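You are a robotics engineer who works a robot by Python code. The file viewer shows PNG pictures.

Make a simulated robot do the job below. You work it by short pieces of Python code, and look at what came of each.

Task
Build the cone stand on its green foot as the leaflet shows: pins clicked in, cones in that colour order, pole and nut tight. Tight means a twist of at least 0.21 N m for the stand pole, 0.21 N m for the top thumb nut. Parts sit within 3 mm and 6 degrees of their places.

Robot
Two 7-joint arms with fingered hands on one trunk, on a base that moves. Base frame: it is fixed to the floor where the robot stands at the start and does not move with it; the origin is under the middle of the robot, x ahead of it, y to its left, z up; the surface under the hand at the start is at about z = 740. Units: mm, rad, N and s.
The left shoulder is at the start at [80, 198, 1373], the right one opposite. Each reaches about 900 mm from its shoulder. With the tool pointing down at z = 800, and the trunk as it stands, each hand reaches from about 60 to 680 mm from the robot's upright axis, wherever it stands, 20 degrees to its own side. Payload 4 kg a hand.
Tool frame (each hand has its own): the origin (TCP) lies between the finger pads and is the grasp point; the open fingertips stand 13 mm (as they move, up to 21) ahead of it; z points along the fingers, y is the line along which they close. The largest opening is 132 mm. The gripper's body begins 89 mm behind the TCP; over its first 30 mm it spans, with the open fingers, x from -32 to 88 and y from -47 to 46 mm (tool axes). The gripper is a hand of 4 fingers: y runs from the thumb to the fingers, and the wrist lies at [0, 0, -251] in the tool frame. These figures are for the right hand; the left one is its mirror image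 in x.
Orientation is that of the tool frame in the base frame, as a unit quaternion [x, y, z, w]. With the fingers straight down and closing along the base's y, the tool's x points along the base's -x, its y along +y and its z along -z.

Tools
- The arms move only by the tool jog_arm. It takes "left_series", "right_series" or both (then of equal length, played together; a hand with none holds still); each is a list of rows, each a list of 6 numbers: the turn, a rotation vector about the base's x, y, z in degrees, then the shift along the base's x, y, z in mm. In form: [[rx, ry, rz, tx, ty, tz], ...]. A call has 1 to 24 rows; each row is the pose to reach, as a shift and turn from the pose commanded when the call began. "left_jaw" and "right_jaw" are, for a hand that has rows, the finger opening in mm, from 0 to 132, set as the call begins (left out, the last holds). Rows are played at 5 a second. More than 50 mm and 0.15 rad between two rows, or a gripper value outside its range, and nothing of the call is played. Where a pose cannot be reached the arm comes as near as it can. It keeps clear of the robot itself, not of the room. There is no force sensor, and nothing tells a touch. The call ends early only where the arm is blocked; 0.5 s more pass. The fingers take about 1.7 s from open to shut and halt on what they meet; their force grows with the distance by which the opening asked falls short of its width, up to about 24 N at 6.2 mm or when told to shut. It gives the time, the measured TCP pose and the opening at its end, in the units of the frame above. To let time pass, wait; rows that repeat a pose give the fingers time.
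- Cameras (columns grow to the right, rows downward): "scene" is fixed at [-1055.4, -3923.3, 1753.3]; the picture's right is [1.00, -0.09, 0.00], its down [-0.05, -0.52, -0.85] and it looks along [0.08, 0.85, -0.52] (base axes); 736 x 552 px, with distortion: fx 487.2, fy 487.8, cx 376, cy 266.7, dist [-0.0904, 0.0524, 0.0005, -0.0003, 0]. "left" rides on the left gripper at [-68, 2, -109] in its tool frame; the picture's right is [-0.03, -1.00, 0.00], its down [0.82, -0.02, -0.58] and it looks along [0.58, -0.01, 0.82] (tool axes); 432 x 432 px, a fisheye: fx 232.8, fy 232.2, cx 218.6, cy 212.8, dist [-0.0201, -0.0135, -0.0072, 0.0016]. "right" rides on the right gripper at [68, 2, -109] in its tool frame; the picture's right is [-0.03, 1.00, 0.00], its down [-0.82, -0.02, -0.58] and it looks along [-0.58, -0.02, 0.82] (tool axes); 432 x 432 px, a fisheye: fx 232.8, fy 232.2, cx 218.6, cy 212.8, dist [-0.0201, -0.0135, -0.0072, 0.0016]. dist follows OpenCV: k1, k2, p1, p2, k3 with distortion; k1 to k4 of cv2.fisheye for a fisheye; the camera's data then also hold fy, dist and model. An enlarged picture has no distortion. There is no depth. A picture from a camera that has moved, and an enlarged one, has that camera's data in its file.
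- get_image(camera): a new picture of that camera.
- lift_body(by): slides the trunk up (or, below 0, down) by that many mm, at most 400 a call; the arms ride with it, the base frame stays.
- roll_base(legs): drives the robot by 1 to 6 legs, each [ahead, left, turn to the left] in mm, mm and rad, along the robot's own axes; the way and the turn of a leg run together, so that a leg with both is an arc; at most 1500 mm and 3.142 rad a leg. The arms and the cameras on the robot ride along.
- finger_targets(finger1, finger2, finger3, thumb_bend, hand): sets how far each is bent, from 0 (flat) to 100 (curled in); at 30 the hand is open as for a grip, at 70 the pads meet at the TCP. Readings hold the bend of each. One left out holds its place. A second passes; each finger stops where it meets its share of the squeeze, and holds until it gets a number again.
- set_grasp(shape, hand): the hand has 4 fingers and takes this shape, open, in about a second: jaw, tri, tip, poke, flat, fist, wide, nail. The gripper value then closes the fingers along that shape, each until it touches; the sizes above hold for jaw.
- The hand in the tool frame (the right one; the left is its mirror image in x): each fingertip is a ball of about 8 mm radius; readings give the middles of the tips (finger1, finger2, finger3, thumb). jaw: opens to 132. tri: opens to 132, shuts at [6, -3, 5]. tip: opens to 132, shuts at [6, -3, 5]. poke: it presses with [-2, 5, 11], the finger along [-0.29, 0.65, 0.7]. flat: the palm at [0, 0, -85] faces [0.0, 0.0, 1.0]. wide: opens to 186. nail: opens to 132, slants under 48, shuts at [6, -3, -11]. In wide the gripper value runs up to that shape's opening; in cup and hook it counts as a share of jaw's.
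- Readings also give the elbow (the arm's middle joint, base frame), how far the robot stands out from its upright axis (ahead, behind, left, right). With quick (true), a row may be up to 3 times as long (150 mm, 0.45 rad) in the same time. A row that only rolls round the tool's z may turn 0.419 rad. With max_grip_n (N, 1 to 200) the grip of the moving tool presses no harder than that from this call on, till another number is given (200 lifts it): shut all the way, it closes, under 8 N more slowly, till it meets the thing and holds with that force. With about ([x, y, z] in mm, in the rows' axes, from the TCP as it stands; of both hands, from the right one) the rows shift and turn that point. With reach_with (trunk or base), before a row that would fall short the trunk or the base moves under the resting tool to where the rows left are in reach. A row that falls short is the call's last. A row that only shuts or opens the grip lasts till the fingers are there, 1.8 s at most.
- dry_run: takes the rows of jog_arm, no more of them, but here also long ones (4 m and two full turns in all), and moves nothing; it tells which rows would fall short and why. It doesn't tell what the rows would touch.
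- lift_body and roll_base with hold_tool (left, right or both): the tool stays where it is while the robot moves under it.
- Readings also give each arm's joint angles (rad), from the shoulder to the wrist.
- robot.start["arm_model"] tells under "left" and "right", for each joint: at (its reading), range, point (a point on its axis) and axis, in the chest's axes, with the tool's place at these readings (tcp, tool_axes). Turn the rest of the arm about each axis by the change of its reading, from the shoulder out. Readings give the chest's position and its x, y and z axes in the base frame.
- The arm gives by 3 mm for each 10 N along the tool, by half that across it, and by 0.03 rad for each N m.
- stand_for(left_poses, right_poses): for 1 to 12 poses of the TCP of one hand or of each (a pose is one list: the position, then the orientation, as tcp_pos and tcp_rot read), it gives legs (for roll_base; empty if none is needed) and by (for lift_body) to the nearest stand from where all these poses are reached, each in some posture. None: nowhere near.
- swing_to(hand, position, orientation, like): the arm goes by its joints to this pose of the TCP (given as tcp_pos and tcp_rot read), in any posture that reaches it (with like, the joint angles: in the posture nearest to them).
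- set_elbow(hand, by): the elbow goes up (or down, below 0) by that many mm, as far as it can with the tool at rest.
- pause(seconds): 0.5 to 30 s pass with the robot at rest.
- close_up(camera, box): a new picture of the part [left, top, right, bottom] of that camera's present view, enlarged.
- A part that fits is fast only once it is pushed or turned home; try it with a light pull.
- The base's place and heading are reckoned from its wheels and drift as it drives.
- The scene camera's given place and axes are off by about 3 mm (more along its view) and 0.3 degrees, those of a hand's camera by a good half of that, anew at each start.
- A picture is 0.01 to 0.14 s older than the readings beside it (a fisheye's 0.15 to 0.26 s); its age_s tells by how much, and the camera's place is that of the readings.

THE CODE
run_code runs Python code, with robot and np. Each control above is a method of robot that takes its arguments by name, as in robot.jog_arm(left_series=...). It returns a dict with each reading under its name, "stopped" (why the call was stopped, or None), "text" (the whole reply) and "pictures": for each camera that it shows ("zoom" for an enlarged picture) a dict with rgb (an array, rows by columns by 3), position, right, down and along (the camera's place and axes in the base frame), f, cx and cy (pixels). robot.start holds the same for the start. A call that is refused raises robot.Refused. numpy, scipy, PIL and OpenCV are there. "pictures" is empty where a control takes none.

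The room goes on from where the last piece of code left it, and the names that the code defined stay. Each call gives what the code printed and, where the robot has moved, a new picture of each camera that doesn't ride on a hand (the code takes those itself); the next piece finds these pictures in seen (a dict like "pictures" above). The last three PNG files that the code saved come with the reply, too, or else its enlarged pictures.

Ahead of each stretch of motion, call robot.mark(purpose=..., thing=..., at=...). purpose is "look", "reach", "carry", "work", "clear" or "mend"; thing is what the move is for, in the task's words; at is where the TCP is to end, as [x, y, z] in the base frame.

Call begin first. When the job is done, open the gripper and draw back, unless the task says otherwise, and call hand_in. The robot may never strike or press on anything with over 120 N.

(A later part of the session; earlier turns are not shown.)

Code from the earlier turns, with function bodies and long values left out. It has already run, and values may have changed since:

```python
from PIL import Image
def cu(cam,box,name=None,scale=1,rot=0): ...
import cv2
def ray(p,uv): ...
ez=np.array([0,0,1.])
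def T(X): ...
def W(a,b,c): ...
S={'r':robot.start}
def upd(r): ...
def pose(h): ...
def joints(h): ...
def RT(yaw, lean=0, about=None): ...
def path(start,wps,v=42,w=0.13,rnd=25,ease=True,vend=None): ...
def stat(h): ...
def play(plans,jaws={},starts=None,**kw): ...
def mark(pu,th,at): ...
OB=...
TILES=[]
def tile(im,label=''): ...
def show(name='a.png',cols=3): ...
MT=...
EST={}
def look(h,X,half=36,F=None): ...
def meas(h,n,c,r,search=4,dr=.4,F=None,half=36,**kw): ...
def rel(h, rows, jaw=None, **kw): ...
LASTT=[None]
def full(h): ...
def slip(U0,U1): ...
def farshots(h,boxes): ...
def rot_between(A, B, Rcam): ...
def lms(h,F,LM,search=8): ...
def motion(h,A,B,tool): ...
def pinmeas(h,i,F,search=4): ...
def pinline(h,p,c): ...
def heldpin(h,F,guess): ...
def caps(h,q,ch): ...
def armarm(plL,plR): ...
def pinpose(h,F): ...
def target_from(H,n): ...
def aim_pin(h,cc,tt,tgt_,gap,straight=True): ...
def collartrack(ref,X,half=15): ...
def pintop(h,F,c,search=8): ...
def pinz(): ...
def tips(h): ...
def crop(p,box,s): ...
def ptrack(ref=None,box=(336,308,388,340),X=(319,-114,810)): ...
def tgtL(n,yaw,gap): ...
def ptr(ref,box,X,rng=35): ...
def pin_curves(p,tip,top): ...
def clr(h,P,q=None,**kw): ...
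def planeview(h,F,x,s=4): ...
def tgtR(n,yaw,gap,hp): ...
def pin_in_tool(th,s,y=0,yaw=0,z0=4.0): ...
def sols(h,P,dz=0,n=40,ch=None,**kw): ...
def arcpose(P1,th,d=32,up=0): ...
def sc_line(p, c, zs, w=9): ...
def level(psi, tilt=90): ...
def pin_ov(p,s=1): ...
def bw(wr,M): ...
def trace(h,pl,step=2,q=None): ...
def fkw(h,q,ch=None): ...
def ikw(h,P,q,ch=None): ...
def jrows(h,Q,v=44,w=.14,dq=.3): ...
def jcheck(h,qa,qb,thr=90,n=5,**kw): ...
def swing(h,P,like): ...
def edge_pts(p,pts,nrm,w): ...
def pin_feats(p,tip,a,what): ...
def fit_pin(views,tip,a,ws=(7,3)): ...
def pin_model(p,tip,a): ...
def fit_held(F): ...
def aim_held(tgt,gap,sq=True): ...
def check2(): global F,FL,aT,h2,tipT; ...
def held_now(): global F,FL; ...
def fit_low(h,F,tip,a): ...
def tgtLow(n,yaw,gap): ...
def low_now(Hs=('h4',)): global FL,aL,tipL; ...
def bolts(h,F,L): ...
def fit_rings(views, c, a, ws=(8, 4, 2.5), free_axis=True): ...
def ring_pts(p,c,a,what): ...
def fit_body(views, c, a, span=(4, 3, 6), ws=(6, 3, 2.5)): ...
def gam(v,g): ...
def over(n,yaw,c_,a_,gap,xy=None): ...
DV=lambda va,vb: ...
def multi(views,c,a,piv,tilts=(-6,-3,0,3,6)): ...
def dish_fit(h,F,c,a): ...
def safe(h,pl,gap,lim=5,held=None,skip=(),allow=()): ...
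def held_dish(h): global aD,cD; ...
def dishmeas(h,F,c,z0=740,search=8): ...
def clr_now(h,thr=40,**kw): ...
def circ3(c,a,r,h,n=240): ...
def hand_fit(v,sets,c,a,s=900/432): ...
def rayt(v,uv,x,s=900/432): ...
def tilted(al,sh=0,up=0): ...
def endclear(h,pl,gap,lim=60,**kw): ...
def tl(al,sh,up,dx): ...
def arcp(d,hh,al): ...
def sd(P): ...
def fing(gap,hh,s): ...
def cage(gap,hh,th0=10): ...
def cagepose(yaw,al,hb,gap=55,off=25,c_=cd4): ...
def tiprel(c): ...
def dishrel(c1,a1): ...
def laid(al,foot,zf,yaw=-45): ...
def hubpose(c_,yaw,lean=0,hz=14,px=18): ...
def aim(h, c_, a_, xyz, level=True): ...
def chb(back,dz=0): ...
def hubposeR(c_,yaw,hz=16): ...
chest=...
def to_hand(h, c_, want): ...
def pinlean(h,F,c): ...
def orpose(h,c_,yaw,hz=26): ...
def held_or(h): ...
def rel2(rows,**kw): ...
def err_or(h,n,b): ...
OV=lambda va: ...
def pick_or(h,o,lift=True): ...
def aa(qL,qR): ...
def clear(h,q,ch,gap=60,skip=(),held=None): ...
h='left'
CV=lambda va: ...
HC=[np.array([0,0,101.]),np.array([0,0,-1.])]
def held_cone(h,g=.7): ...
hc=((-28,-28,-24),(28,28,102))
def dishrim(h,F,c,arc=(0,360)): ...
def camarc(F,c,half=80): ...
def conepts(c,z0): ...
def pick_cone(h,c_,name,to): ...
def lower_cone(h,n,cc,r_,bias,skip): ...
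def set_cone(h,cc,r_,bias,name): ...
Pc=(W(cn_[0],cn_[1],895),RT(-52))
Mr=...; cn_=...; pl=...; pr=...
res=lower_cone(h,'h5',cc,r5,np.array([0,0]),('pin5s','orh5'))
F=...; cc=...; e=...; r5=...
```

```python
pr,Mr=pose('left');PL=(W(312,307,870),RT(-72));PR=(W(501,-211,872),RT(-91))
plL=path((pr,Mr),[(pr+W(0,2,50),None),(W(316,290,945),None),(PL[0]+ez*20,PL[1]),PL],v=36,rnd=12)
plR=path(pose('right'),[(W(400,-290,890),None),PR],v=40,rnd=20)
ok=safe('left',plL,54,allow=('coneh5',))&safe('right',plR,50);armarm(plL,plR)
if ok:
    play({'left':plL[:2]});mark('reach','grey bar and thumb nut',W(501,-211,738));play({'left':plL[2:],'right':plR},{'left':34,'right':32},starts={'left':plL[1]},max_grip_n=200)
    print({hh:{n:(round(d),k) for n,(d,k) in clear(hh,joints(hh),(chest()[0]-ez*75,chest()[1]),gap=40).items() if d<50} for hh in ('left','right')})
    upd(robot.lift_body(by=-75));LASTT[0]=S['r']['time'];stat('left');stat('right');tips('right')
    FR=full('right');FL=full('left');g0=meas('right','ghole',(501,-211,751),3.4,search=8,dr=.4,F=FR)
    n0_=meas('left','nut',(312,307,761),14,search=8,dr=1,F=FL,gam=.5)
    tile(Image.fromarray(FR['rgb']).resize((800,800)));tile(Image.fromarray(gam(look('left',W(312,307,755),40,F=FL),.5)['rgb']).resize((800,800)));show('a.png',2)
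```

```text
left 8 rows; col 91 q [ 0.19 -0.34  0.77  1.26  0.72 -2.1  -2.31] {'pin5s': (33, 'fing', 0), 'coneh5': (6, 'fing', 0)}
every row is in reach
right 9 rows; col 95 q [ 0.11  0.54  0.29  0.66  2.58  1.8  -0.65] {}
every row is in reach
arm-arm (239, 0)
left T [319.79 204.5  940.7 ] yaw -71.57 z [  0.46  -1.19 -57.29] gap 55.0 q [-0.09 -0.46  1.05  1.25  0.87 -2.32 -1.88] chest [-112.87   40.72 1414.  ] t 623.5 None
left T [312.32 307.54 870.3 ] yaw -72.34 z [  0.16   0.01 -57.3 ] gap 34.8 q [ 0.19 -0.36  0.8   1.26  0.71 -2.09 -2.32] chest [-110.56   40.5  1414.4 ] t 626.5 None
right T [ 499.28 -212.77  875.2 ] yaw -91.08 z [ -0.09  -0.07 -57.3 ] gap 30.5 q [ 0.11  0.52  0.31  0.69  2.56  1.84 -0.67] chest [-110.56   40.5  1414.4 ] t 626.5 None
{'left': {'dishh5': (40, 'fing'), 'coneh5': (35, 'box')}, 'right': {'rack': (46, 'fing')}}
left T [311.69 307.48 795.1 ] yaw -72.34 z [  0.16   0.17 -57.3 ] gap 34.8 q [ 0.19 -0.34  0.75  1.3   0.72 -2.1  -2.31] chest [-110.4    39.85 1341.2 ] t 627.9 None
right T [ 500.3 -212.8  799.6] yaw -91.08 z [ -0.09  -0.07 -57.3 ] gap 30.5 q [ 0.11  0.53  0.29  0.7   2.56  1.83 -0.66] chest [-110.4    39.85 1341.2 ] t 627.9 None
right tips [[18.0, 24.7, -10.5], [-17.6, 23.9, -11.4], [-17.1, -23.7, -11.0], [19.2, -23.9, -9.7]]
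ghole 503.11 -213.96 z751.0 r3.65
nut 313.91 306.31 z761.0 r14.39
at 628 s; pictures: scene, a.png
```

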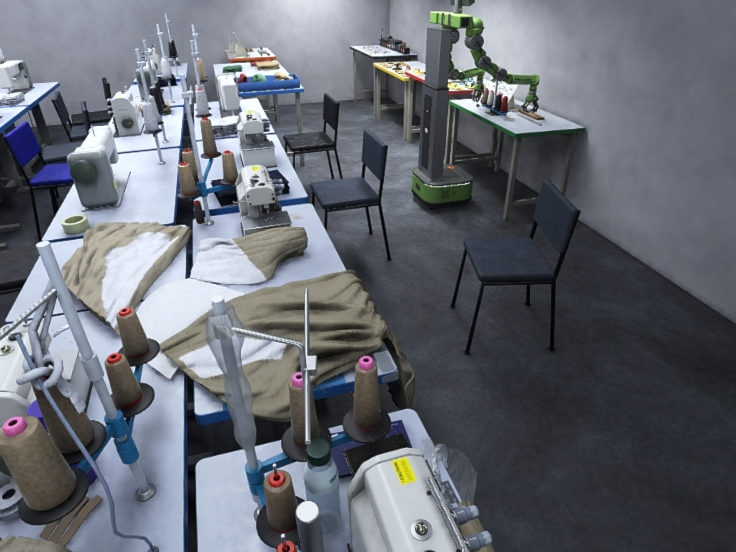

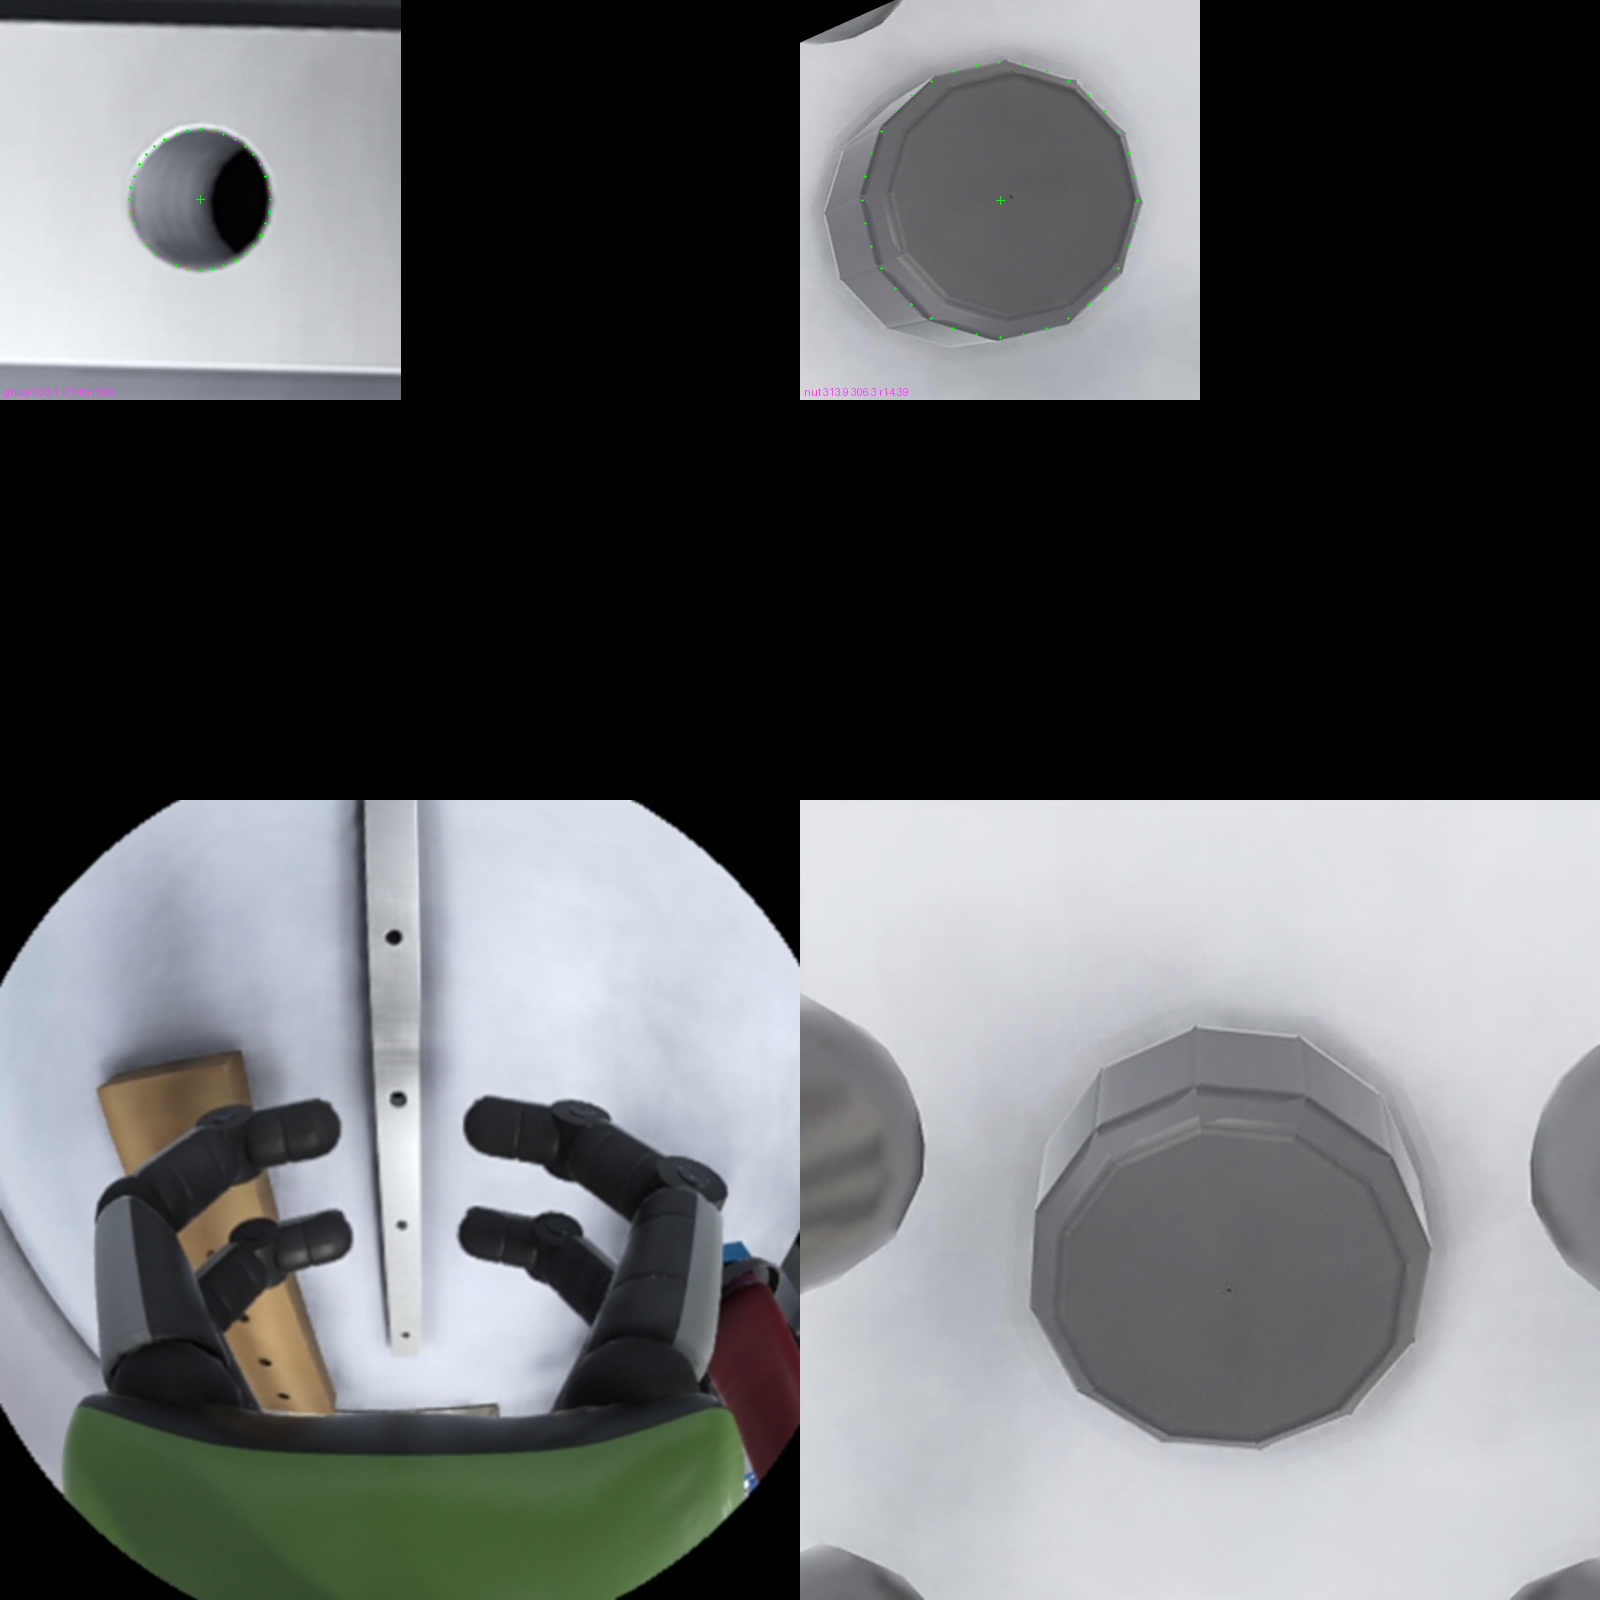

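```python
from PIL import Image
FL=full('left');FR=full('right')
sc=robot.get_image(camera='scene')['pictures']['scene']
TILES.clear()
def big(a,s): return np.array(Image.fromarray(a).resize((int(a.shape[1]*s),int(a.shape[0]*s)),Image.LANCZOS))
Image.fromarray(np.hstack([big(FL['rgb'],2),big(FR['rgb'],2)])).save('a.png')
p=look('scene',W(380,40,880),60)
Image.fromarray(p['rgb']).save('b.png')
print(p['rgb'].shape)
stat('left');stat('right');print(g0,n0_)
```

```text
(550, 736, 3)
left T [311.69 307.48 795.1 ] yaw -72.34 z [  0.16   0.17 -57.3 ] gap 34.8 q [ 0.19 -0.34  0.75  1.3   0.72 -2.1  -2.31] chest [-110.4    39.85 1341.2 ] t 627.9 None
right T [ 500.3 -212.8  799.6] yaw -91.08 z [ -0.09  -0.07 -57.3 ] gap 30.5 q [ 0.11  0.53  0.29  0.7   2.56  1.83 -0.66] chest [-110.4    39.85 1341.2 ] t 627.9 None
[ 503.11 -213.96  751.  ] [313.91 306.31 761.  ]
at 628 s; pictures: a.png, b.png
```

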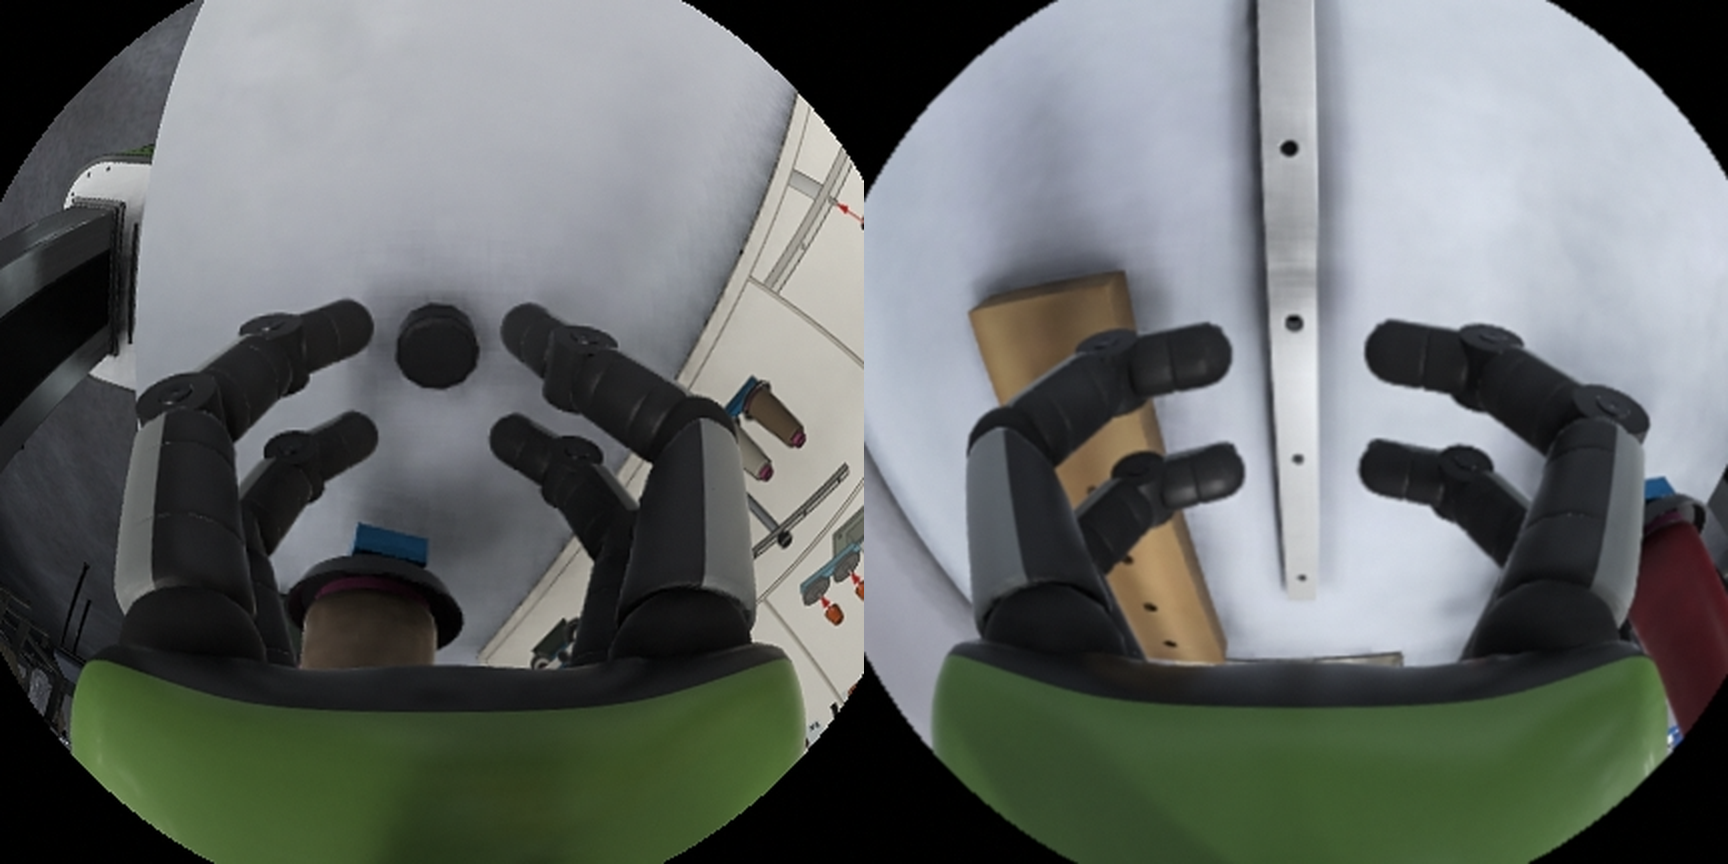

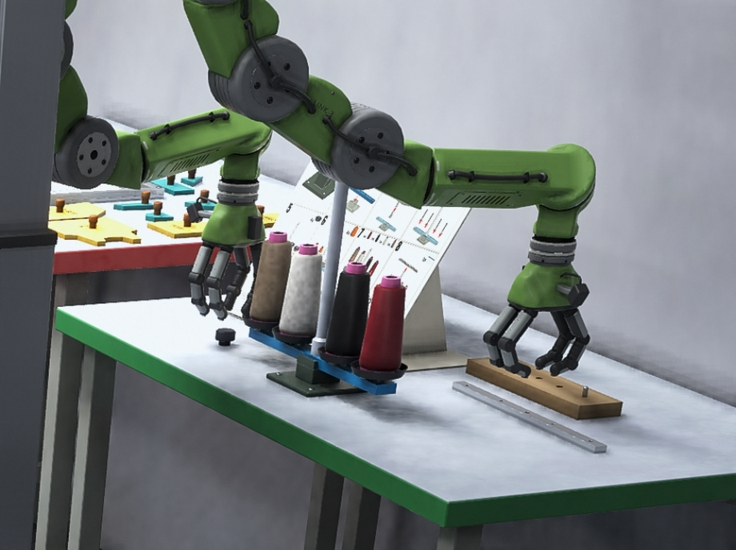

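```python
TILES.clear()
p=look('right',W(*g0),40,F=FR);tile(p['rgb'],'bar centre')
p=look('right',W(g0[0]+3,g0[1]+165,750),30,F=FR);tile(p['rgb'],'bar end')
p=look('scene',W(g0[0],g0[1],746),24);tile(p['rgb'],'scene bar')
p=cu('left',[345,215,432,302]);tile(p['rgb'],'leaflet9')
p=cu('left',[350,60,432,142]);tile(p['rgb'],'leaflet8')
p=look('left',W(*n0_),36,F=FL);tile(gam(p['rgb'],0.5),'nut')
show('a.png',3)
```

```text
Traceback (most recent call last):
  File "code309", line 2, in <module>
    p=look('right',W(*g0),40,F=FR);tile(p['rgb'],'bar centre')
                                   ~~~~^^^^^^^^^^^^^^^^^^^^^^^
  File "code18", line 42, in tile
    im=im.copy();ImageDraw.Draw(im).text((4,im.height-14),label,fill=(255,60,255));TILES.append(im)
                 ~~~~~~~~~~~~~~^^^^
AttributeError: 'numpy.ndarray' object has no attribute '_ensure_mutable'
at 628 s; pictures: 2100_zoom.png
```

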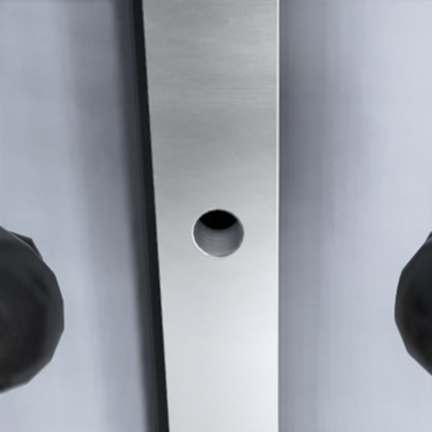

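```python
TILES.clear()
I=lambda a:Image.fromarray(np.asarray(a))
p=look('right',W(g0[0]+3,g0[1]+165,750),30,F=FR);tile(I(p['rgb']),'bar end')
p=look('scene',W(g0[0],g0[1],746),24);tile(I(p['rgb']).resize((576,432)),'scene bar')
p=cu('left',[345,215,432,302]);tile(I(p['rgb']),'leaflet9')
p=cu('left',[350,60,432,142]);tile(I(p['rgb']),'leaflet8')
p=look('left',W(*n0_),36,F=FL);tile(I((255*(p['rgb']/255)**.5).astype(np.uint8)),'nut')
show('a.png',3)
```

```text
at 628 s; pictures: a.png
```

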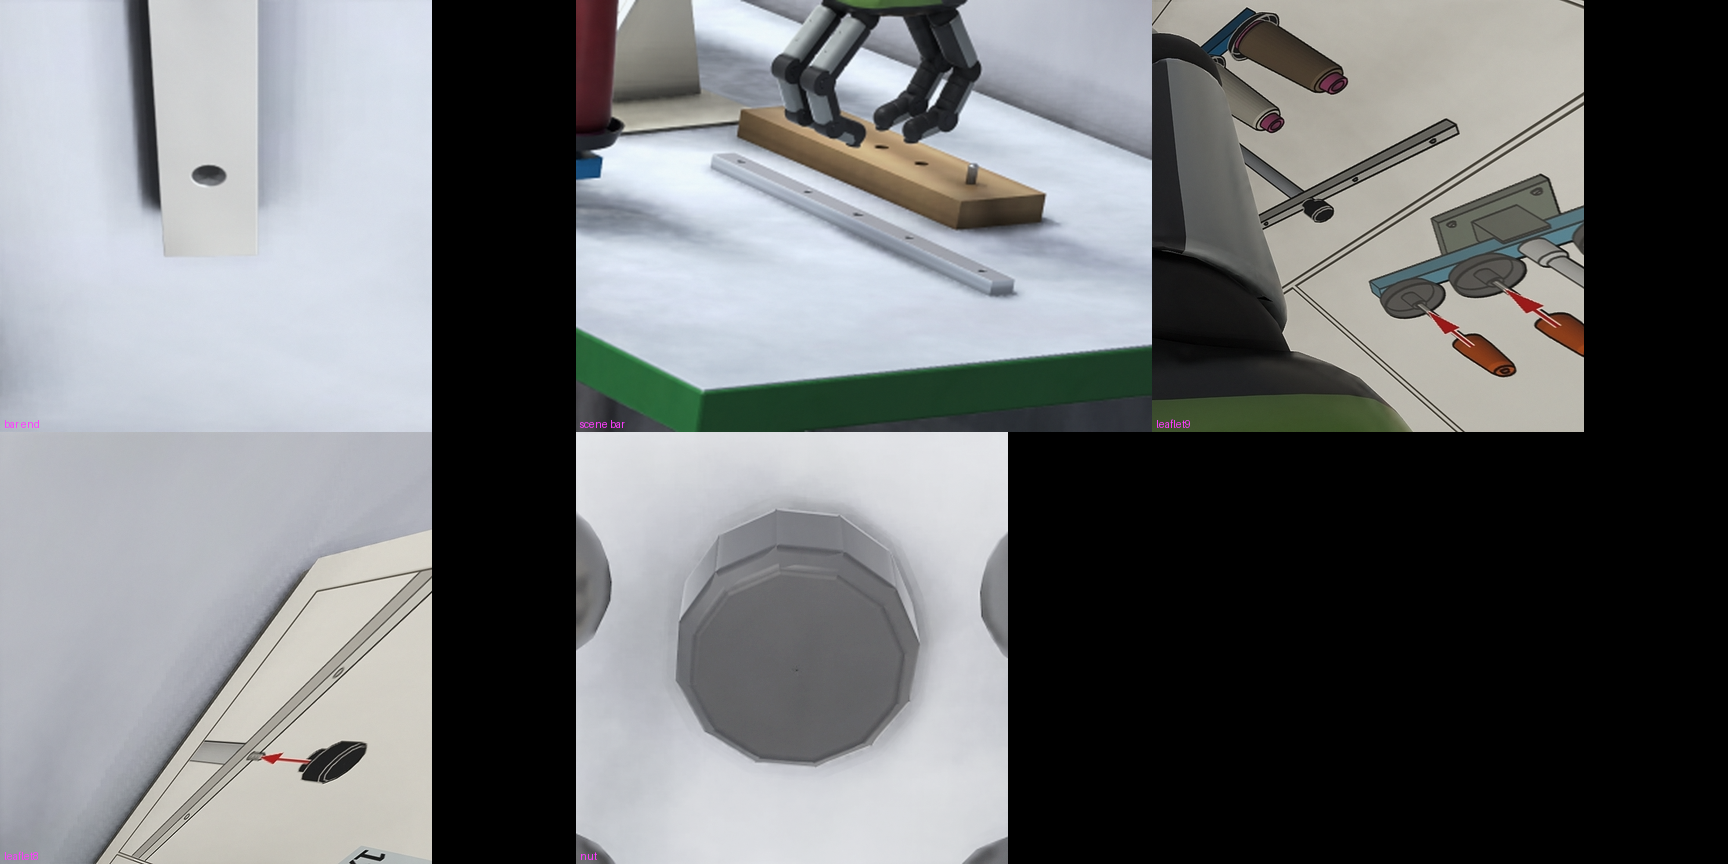

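```python
mark('reach','grey bar and thumb nut',W(g0[0],g0[1],740))
pr=T(EST['right'][0]);pl_=T(EST['left'][0]);print(pr,pl_)
dR=np.array([g0[0],g0[1],741.5])-pr;dL=np.array([n0_[0],n0_[1],762.5])-pl_
fr=[(.5,.25),(1,.6),(1,.88),(1,1)]
r=rel2({'right':[[dR[0]*a,dR[1]*a,dR[2]*b] for a,b in fr],'left':[[dL[0]*a,dL[1]*a,dL[2]*b] for a,b in fr]})
FL=full('left');FR=full('right');stat('left');stat('right')
TILES.clear()
g1=meas('right','hole',g0,3.65,4,.4,F=FR)
p=look('left',W(*n0_),50,F=FL);tile(I(gam(p,.5)['rgb']),'nut')
p=look('right',W(*g0),70,F=FR);tile(I(p['rgb']),'bar')
p=look('scene',W(g0[0],g0[1],746),16);tile(I(p['rgb']).resize((576,432)),'scene bar')
p=look('scene',W(*n0_),16);tile(I(gam(p,.6)['rgb']).resize((576,432)),'scene nut')
show('a.png',3);print(g1,T(EST['right'][0]),T(EST['left'][0]))
```

```text
[ 500.85 -213.    800.16] [311.88 309.11 795.55]
camera/readings differ [0.19 4.35 0.55]
left T [312.57 303.69 760.8 ] yaw -72.34 z [  0.16   0.17 -57.3 ] gap 34.8 q [ 0.18 -0.29  0.66  1.25  0.64 -1.97 -2.37] chest [-109.99   39.86 1341.2 ] t 630.3 None
right T [ 504.4  -212.81  742.5 ] yaw -91.08 z [ -0.09  -0.07 -57.3 ] gap 30.5 q [ 0.11  0.74  0.03  0.49  2.7   1.5  -0.52] chest [-109.99   39.86 1341.2 ] t 630.3 None
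hole 503.25 -213.59 z751.0 r3.68
[ 503.25 -213.59  751.  ] [ 503.52 -213.26  742.72] [312.67 305.87 761.07]
at 630 s; pictures: scene, a.png
```

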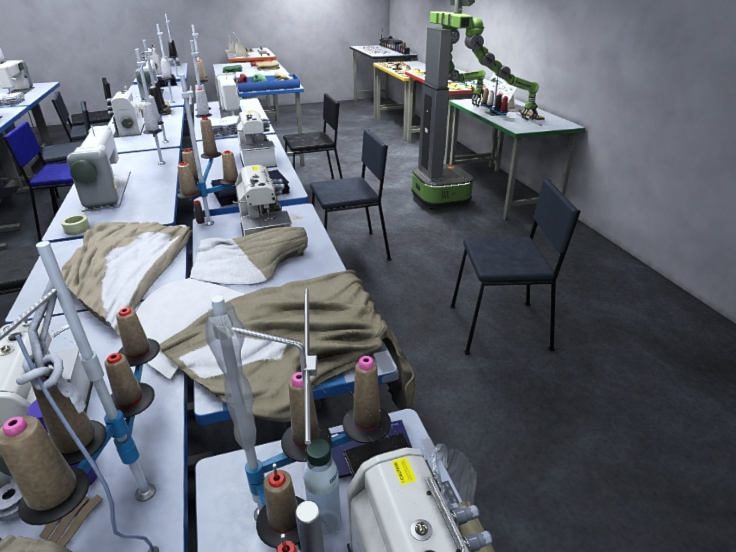

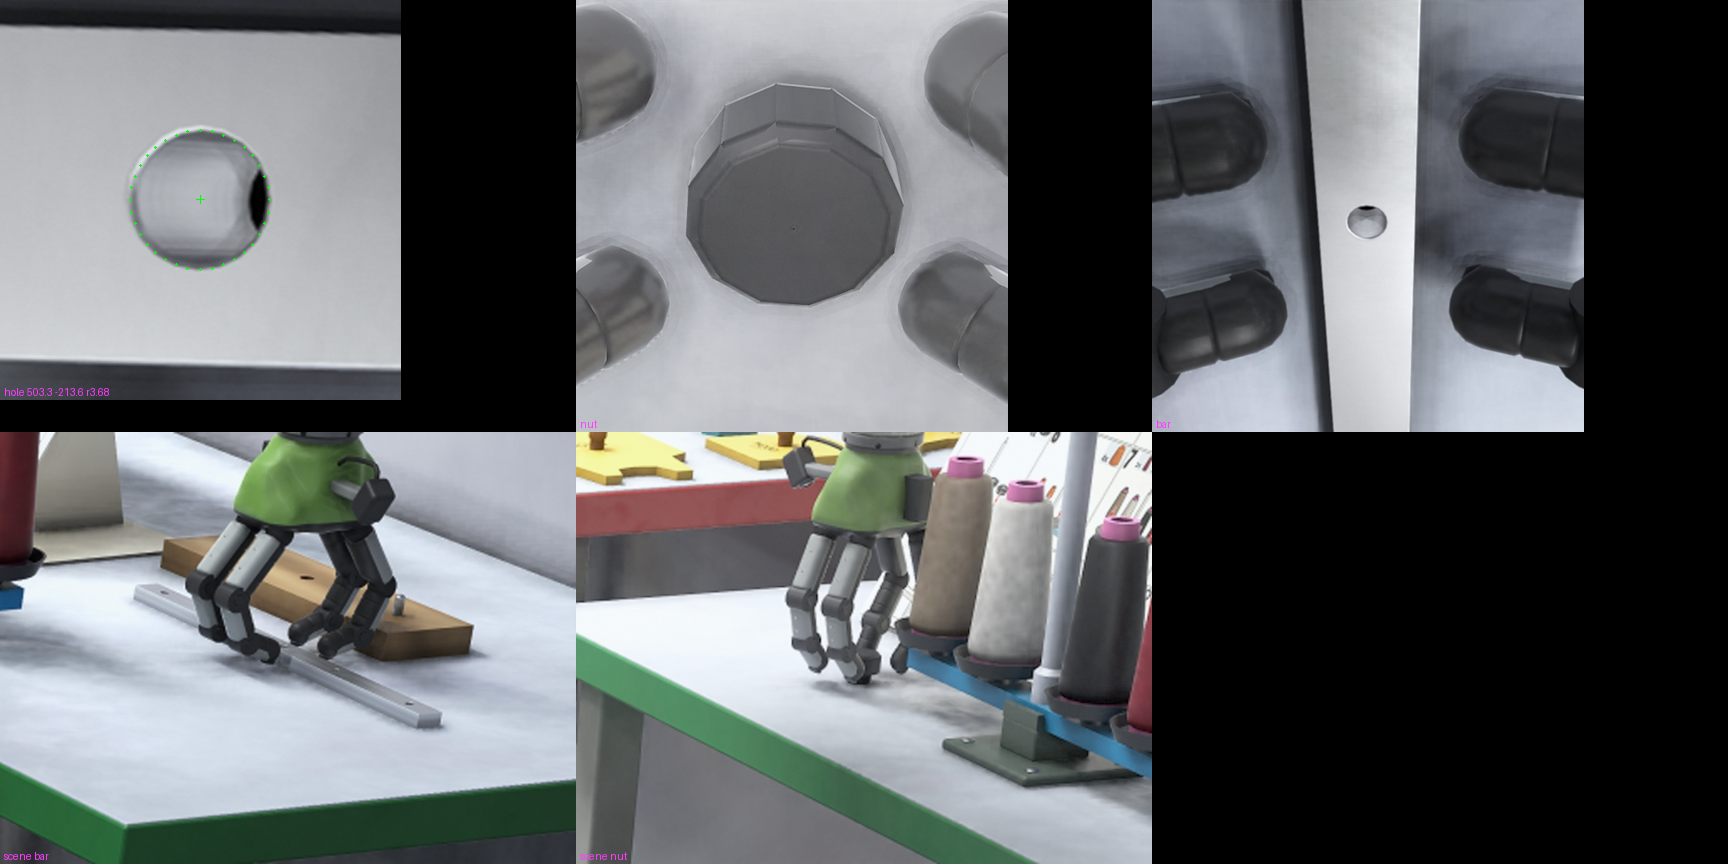

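```python
p=look('left',W(*n0_),50,F=FL)
g=cv2.GaussianBlur(p['rgb'].astype(np.float32).mean(2),(0,0),.8)
sub=g[218:238,207:227];j=np.unravel_index(np.argmin(sub),sub.shape);uv=np.array([207+j[1],218+j[0]],float);print(uv)
o,d=ray(p,uv)
for z in (759,760,761,762,763):
    X=o+d*(z-o[2])/d[2];print(z,T(X),FL['tool'][1].T@(X-FL['tool'][0]))
print(S['r']['left_fingertips'],MT['left'])
```

```text
[217. 228.]
759 [314.58 303.86 759.  ] [ 2.5  -1.2   2.07]
760 [314.36 304.45 760.  ] [ 1.87 -1.18  1.07]
761 [314.15 305.05 761.  ] [ 1.23 -1.16  0.07]
762 [313.93 305.64 762.  ] [ 0.6  -1.14 -0.92]
763 [313.72 306.24 763.  ] [-0.03 -1.12 -1.92]
[[-18.3, 24.6, 4.5], [17.9, 24.6, 5.7], [17.9, -24.8, 4.7], [-19.0, -24.9, 5.1]] [array([ -68.3,    1. , -109.6]), array([[-0.02,  0.82,  0.58],
       [-1.  , -0.02, -0.01],
       [-0.  , -0.58,  0.82]])]
at 630 s; pictures: 2116_zoom.png
```

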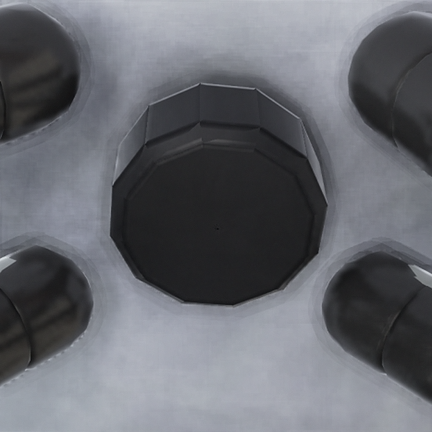

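```python
mark('reach','grey bar and thumb nut',W(g1[0],g1[1],738.3))
r=rel2({'right':[[0,0,-3],[0,0,-4.4],[0,0,-4.4]],'left':[[0,0,0]]},left_jaw=0)
stat('left');stat('right');tips('left');tips('right')
r=rel('right',[[0,0,0]],jaw=0)
FL=full('left');FR=full('right');stat('left');stat('right');tips('left');tips('right');print(S['r']['left_bend'],S['r']['right_bend'])
TILES.clear()
g2=meas('right','hole',g1,3.65,4,.4,F=FR)
p=look('left',W(*n0_),50,F=FL);tile(I(gam(p,.5)['rgb']),'nut')
p=look('right',W(*g0),70,F=FR);tile(I(p['rgb']),'bar')
p=look('scene',W(g0[0],g0[1],746),16);tile(I(p['rgb']).resize((576,432)),'scene bar')
p=look('scene',W(*n0_),16);tile(I(gam(p,.6)['rgb']).resize((576,432)),'scene nut')
show('a.png',3);print(g2,T(EST['right'][0]),T(EST['left'][0]))
```

```text
left T [312.47 303.71 760.8 ] yaw -72.34 z [  0.16   0.17 -57.3 ] gap 10.1 q [ 0.18 -0.29  0.66  1.25  0.64 -1.97 -2.37] chest [-110.09   39.88 1341.2 ] t 631.4 None
right T [ 502.87 -212.36  737.3 ] yaw -91.08 z [ -0.09  -0.07 -57.3 ] gap 30.5 q [ 0.11  0.78 -0.01  0.46  2.72  1.46 -0.51] chest [-110.09   39.88 1341.2 ] t 631.4 None
left tips [[-18.5, 13.4, 5.1], [18.1, 14.2, 4.9], [18.0, -12.5, 6.2], [-18.7, -12.3, 5.2]]
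right tips [[18.0, 24.7, -10.5], [-17.6, 23.9, -11.4], [-17.1, -23.7, -11.0], [19.2, -23.9, -9.7]]
right T [ 501.27 -213.94  738.4 ] yaw -91.08 z [ -0.11  -0.23 -57.3 ] gap 13.8 q [ 0.11  0.76  0.01  0.48  2.71  1.48 -0.52] chest [-111.03   40.71 1341.1 ] t 633.4 None
camera/readings differ [0.18 4.36 0.54]
left T [312.67 303.67 760.7 ] yaw -72.34 z [  0.16   0.17 -57.3 ] gap 0.0 q [ 0.18 -0.29  0.66  1.25  0.64 -1.97 -2.37] chest [-110.93   40.69 1341.1 ] t 633.9 None
right T [ 501.66 -213.62  738.1 ] yaw -91.08 z [ -0.09  -0.07 -57.3 ] gap 13.8 q [ 0.11  0.76  0.01  0.47  2.71  1.47 -0.51] chest [-110.93   40.69 1341.1 ] t 633.9 None
left tips [[-18.7, 4.8, 3.0], [17.4, 4.3, 2.2], [18.3, -1.1, 3.2], [-21.6, -1.7, 1.8]]
right tips [[17.9, 13.7, -11.8], [-17.4, 13.9, -12.1], [-17.7, -15.2, -10.5], [18.9, -14.3, -11.2]]
[72.0, 73.0, 73.0, 74.0] [72.0, 72.0, 72.0, 56.0]
hole 502.18 -212.50 z751.0 r3.76
[ 502.18 -212.5   751.  ] [ 501.71 -213.05  738.17] [312.75 305.85 760.97]
at 634 s; pictures: scene, a.png
```

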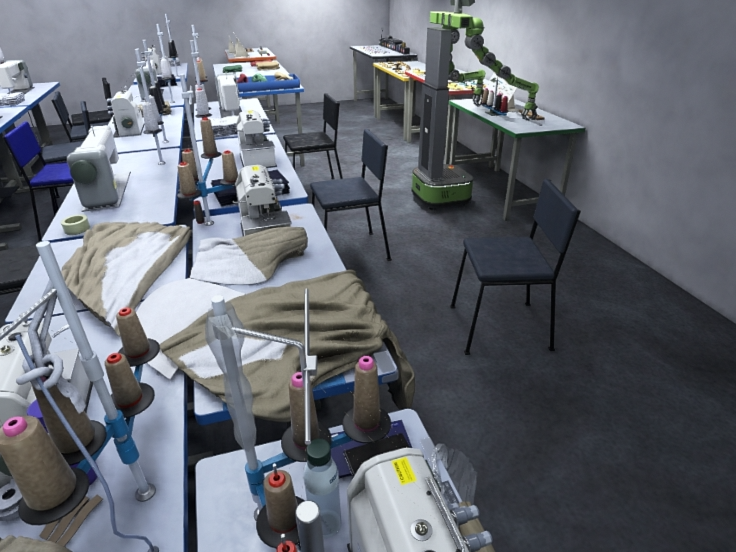

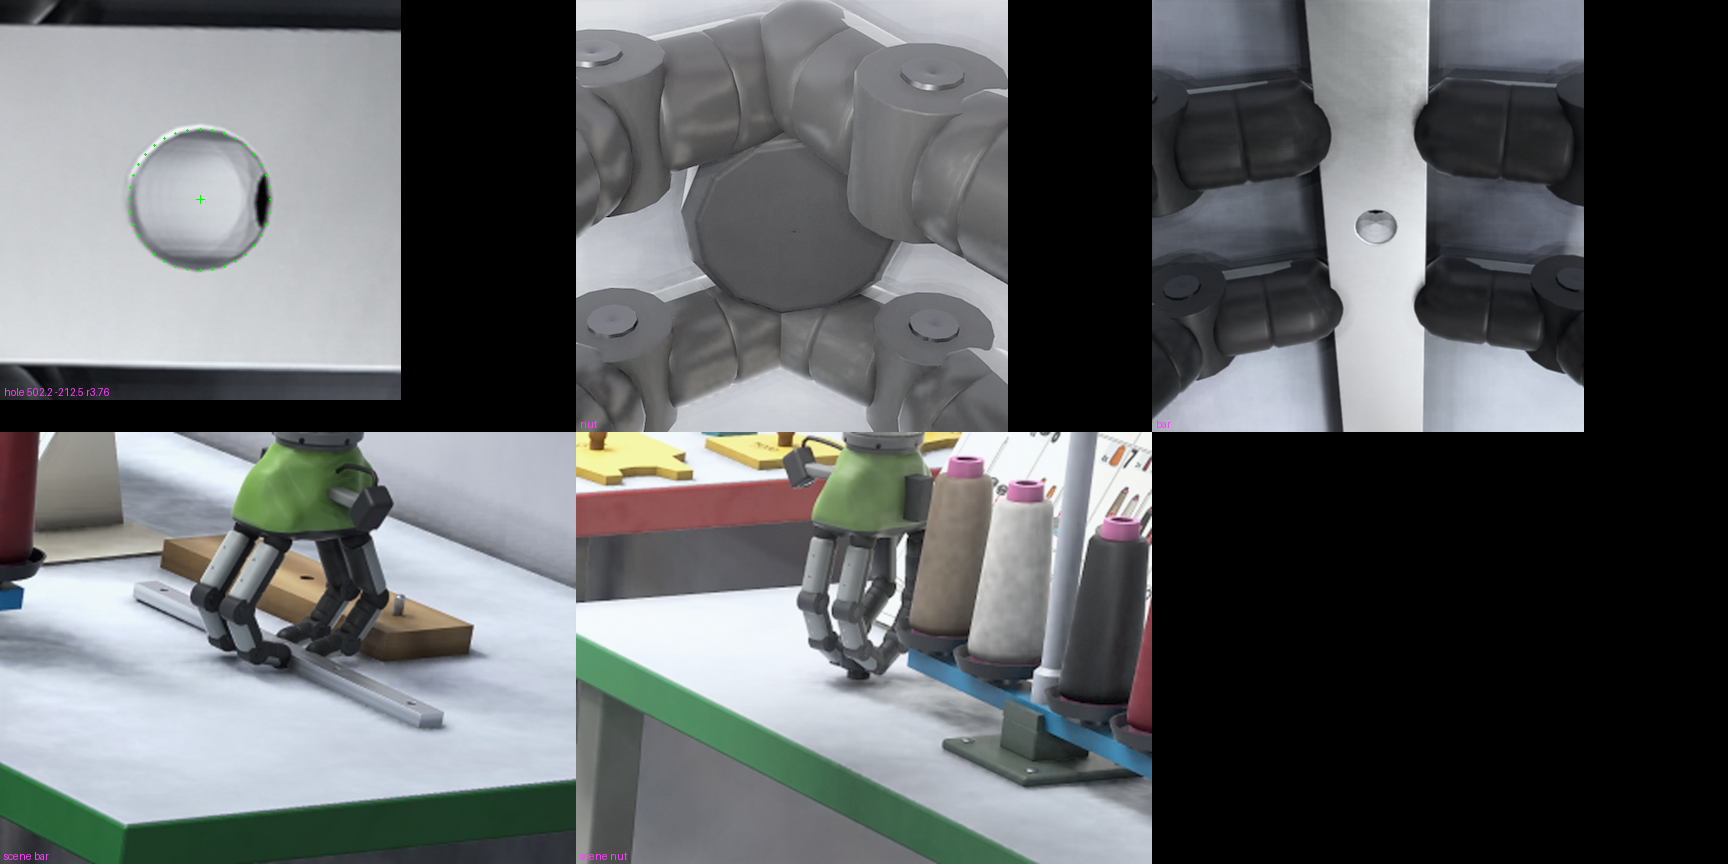

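```python
import linecache,re
keys=sorted([k for k in linecache.cache if re.fullmatch(r'code\d+',k)],key=lambda k:int(k[4:]));print(len(keys),keys[:3],keys[-3:])
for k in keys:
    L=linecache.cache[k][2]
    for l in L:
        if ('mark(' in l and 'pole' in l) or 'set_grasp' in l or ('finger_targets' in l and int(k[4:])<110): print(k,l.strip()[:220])
```

```text
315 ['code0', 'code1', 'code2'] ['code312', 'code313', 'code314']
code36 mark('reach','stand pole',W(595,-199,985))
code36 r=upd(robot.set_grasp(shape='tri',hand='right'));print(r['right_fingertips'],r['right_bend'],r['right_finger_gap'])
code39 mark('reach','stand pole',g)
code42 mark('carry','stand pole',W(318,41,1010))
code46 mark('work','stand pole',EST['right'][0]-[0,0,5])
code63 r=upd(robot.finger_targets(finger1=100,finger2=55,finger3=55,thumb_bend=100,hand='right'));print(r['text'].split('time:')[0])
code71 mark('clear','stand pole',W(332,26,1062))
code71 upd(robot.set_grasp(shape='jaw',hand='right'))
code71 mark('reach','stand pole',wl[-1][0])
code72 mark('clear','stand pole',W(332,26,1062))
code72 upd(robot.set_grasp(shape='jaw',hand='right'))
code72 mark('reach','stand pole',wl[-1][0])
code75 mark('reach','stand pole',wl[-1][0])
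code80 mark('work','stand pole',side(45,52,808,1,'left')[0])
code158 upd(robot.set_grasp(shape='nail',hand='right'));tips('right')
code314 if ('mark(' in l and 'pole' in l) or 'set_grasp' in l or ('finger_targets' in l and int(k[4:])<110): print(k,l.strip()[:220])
at 634 s; pictures: none, as the robot has not moved
```

```python
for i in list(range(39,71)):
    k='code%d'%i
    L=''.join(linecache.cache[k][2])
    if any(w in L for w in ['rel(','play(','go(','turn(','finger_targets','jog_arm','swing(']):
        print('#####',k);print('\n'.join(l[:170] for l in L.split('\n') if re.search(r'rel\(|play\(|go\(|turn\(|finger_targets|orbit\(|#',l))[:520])
TILES.clear()
p=look('left',W(*n0_),90,F=FL);tile(I(gam(p,.5)['rgb']).resize((864,864),Image.LANCZOS),'nut')
p=look('scene',W(n0_[0],n0_[1],765),8);tile(I(gam(p,.5)['rgb']).resize((1000,750),Image.LANCZOS),'scene nut')
show('a.png',2)
```

```text
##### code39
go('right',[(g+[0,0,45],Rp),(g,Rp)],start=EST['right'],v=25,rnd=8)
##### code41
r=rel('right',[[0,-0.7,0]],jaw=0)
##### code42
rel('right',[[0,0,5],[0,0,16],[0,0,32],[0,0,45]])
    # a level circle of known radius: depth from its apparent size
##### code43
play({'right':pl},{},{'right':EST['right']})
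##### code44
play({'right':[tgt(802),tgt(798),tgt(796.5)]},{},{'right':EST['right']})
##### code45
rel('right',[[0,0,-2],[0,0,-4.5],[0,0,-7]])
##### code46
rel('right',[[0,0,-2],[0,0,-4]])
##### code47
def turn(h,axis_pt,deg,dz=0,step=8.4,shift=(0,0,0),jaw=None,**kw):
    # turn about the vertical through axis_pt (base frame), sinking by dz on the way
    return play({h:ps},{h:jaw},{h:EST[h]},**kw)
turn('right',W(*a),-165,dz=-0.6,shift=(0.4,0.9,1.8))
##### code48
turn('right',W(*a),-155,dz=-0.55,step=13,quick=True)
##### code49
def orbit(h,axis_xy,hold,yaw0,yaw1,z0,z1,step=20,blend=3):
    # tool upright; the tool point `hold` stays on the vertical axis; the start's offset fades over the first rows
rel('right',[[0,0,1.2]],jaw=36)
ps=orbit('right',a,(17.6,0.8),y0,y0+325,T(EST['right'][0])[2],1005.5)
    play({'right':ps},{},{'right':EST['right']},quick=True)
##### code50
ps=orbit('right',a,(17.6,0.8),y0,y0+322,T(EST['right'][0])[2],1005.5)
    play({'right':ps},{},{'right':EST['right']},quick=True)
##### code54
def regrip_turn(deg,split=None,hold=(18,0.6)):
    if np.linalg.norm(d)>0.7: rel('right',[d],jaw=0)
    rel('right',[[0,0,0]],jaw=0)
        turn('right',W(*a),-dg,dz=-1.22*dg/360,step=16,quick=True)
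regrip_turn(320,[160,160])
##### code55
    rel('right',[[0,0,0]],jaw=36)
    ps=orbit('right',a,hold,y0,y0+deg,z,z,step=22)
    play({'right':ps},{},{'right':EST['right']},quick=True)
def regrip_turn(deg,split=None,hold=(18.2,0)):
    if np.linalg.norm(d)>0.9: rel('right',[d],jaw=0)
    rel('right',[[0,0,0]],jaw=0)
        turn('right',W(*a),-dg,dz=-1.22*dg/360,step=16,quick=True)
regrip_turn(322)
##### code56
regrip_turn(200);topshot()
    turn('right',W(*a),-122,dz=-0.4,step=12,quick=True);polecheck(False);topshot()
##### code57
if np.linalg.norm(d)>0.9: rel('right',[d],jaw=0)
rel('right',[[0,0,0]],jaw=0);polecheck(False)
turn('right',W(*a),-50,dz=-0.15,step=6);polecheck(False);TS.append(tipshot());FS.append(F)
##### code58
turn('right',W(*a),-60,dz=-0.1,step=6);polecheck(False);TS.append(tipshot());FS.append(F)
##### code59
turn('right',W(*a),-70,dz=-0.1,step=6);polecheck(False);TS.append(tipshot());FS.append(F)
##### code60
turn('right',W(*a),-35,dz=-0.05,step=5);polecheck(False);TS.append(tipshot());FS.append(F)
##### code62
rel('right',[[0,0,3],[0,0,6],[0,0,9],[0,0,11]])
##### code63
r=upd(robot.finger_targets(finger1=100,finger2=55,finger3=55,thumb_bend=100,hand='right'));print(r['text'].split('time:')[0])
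at 634 s; pictures: a.png
```

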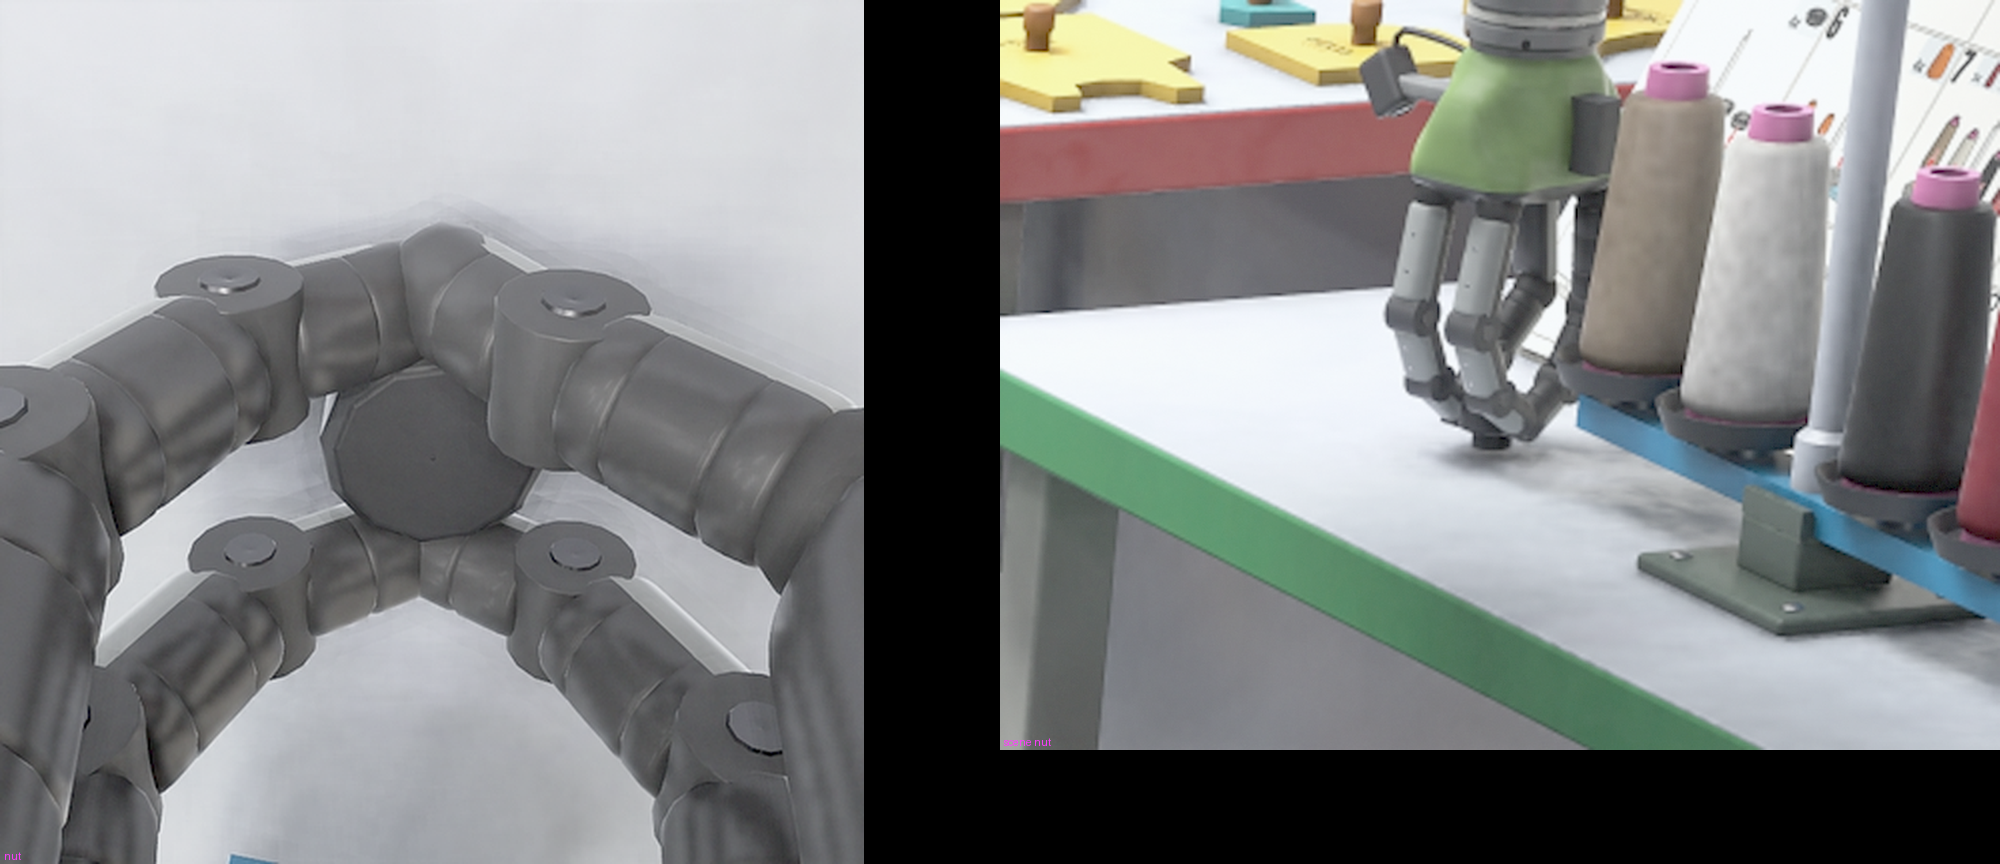

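```python
NL0=cu('left',[158,150,278,270]);BR0=cu('right',[150,140,280,270])
mark('carry','grey bar and thumb nut',W(g2[0],g2[1],775))
r=rel2({'right':[[0,0,4],[0,0,12],[0,0,20],[0,0,28],[0,0,34]],'left':[[0,0,4],[0,0,12],[0,0,20],[0,0,28],[0,0,34]]})
FL=full('left');FR=full('right');stat('left');stat('right');tips('left');tips('right')
NL1=cu('left',[158,150,278,270]);BR1=cu('right',[150,140,280,270])
TILES.clear()
tile(I(gam(NL0,.5)['rgb']),'nut0');tile(I(gam(NL1,.5)['rgb']),'nut1')
p=look('scene',W(n0_[0],n0_[1],790),8);tile(I(gam(p,.6)['rgb']).resize((576,432)),'scene nut')
tile(I(BR0['rgb']),'bar0');tile(I(BR1['rgb']),'bar1')
p=look('scene',W(g0[0],g0[1],776),18);tile(I(p['rgb']).resize((576,432)),'scene bar')
show('a.png',3)
```

```text
left T [314.54 305.6  796.9 ] yaw -72.34 z [  0.16   0.17 -57.3 ] gap 0.0 q [ 0.18 -0.34  0.75  1.29  0.72 -2.1  -2.3 ] chest [-111.12   40.73 1341.1 ] t 636.6 None
right T [ 503.37 -214.21  770.2 ] yaw -91.08 z [ -0.09  -0.07 -57.3 ] gap 13.8 q [ 0.12  0.62  0.17  0.61  2.63  1.68 -0.6 ] chest [-111.12   40.73 1341.1 ] t 636.6 None
left tips [[-18.7, 4.8, 3.0], [17.4, 4.3, 2.2], [18.3, -1.1, 3.2], [-21.6, -1.7, 1.8]]
right tips [[17.9, 13.7, -11.8], [-17.4, 13.9, -12.1], [-17.7, -15.2, -10.5], [18.9, -14.3, -11.2]]
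at 637 s; pictures: scene, a.png
```

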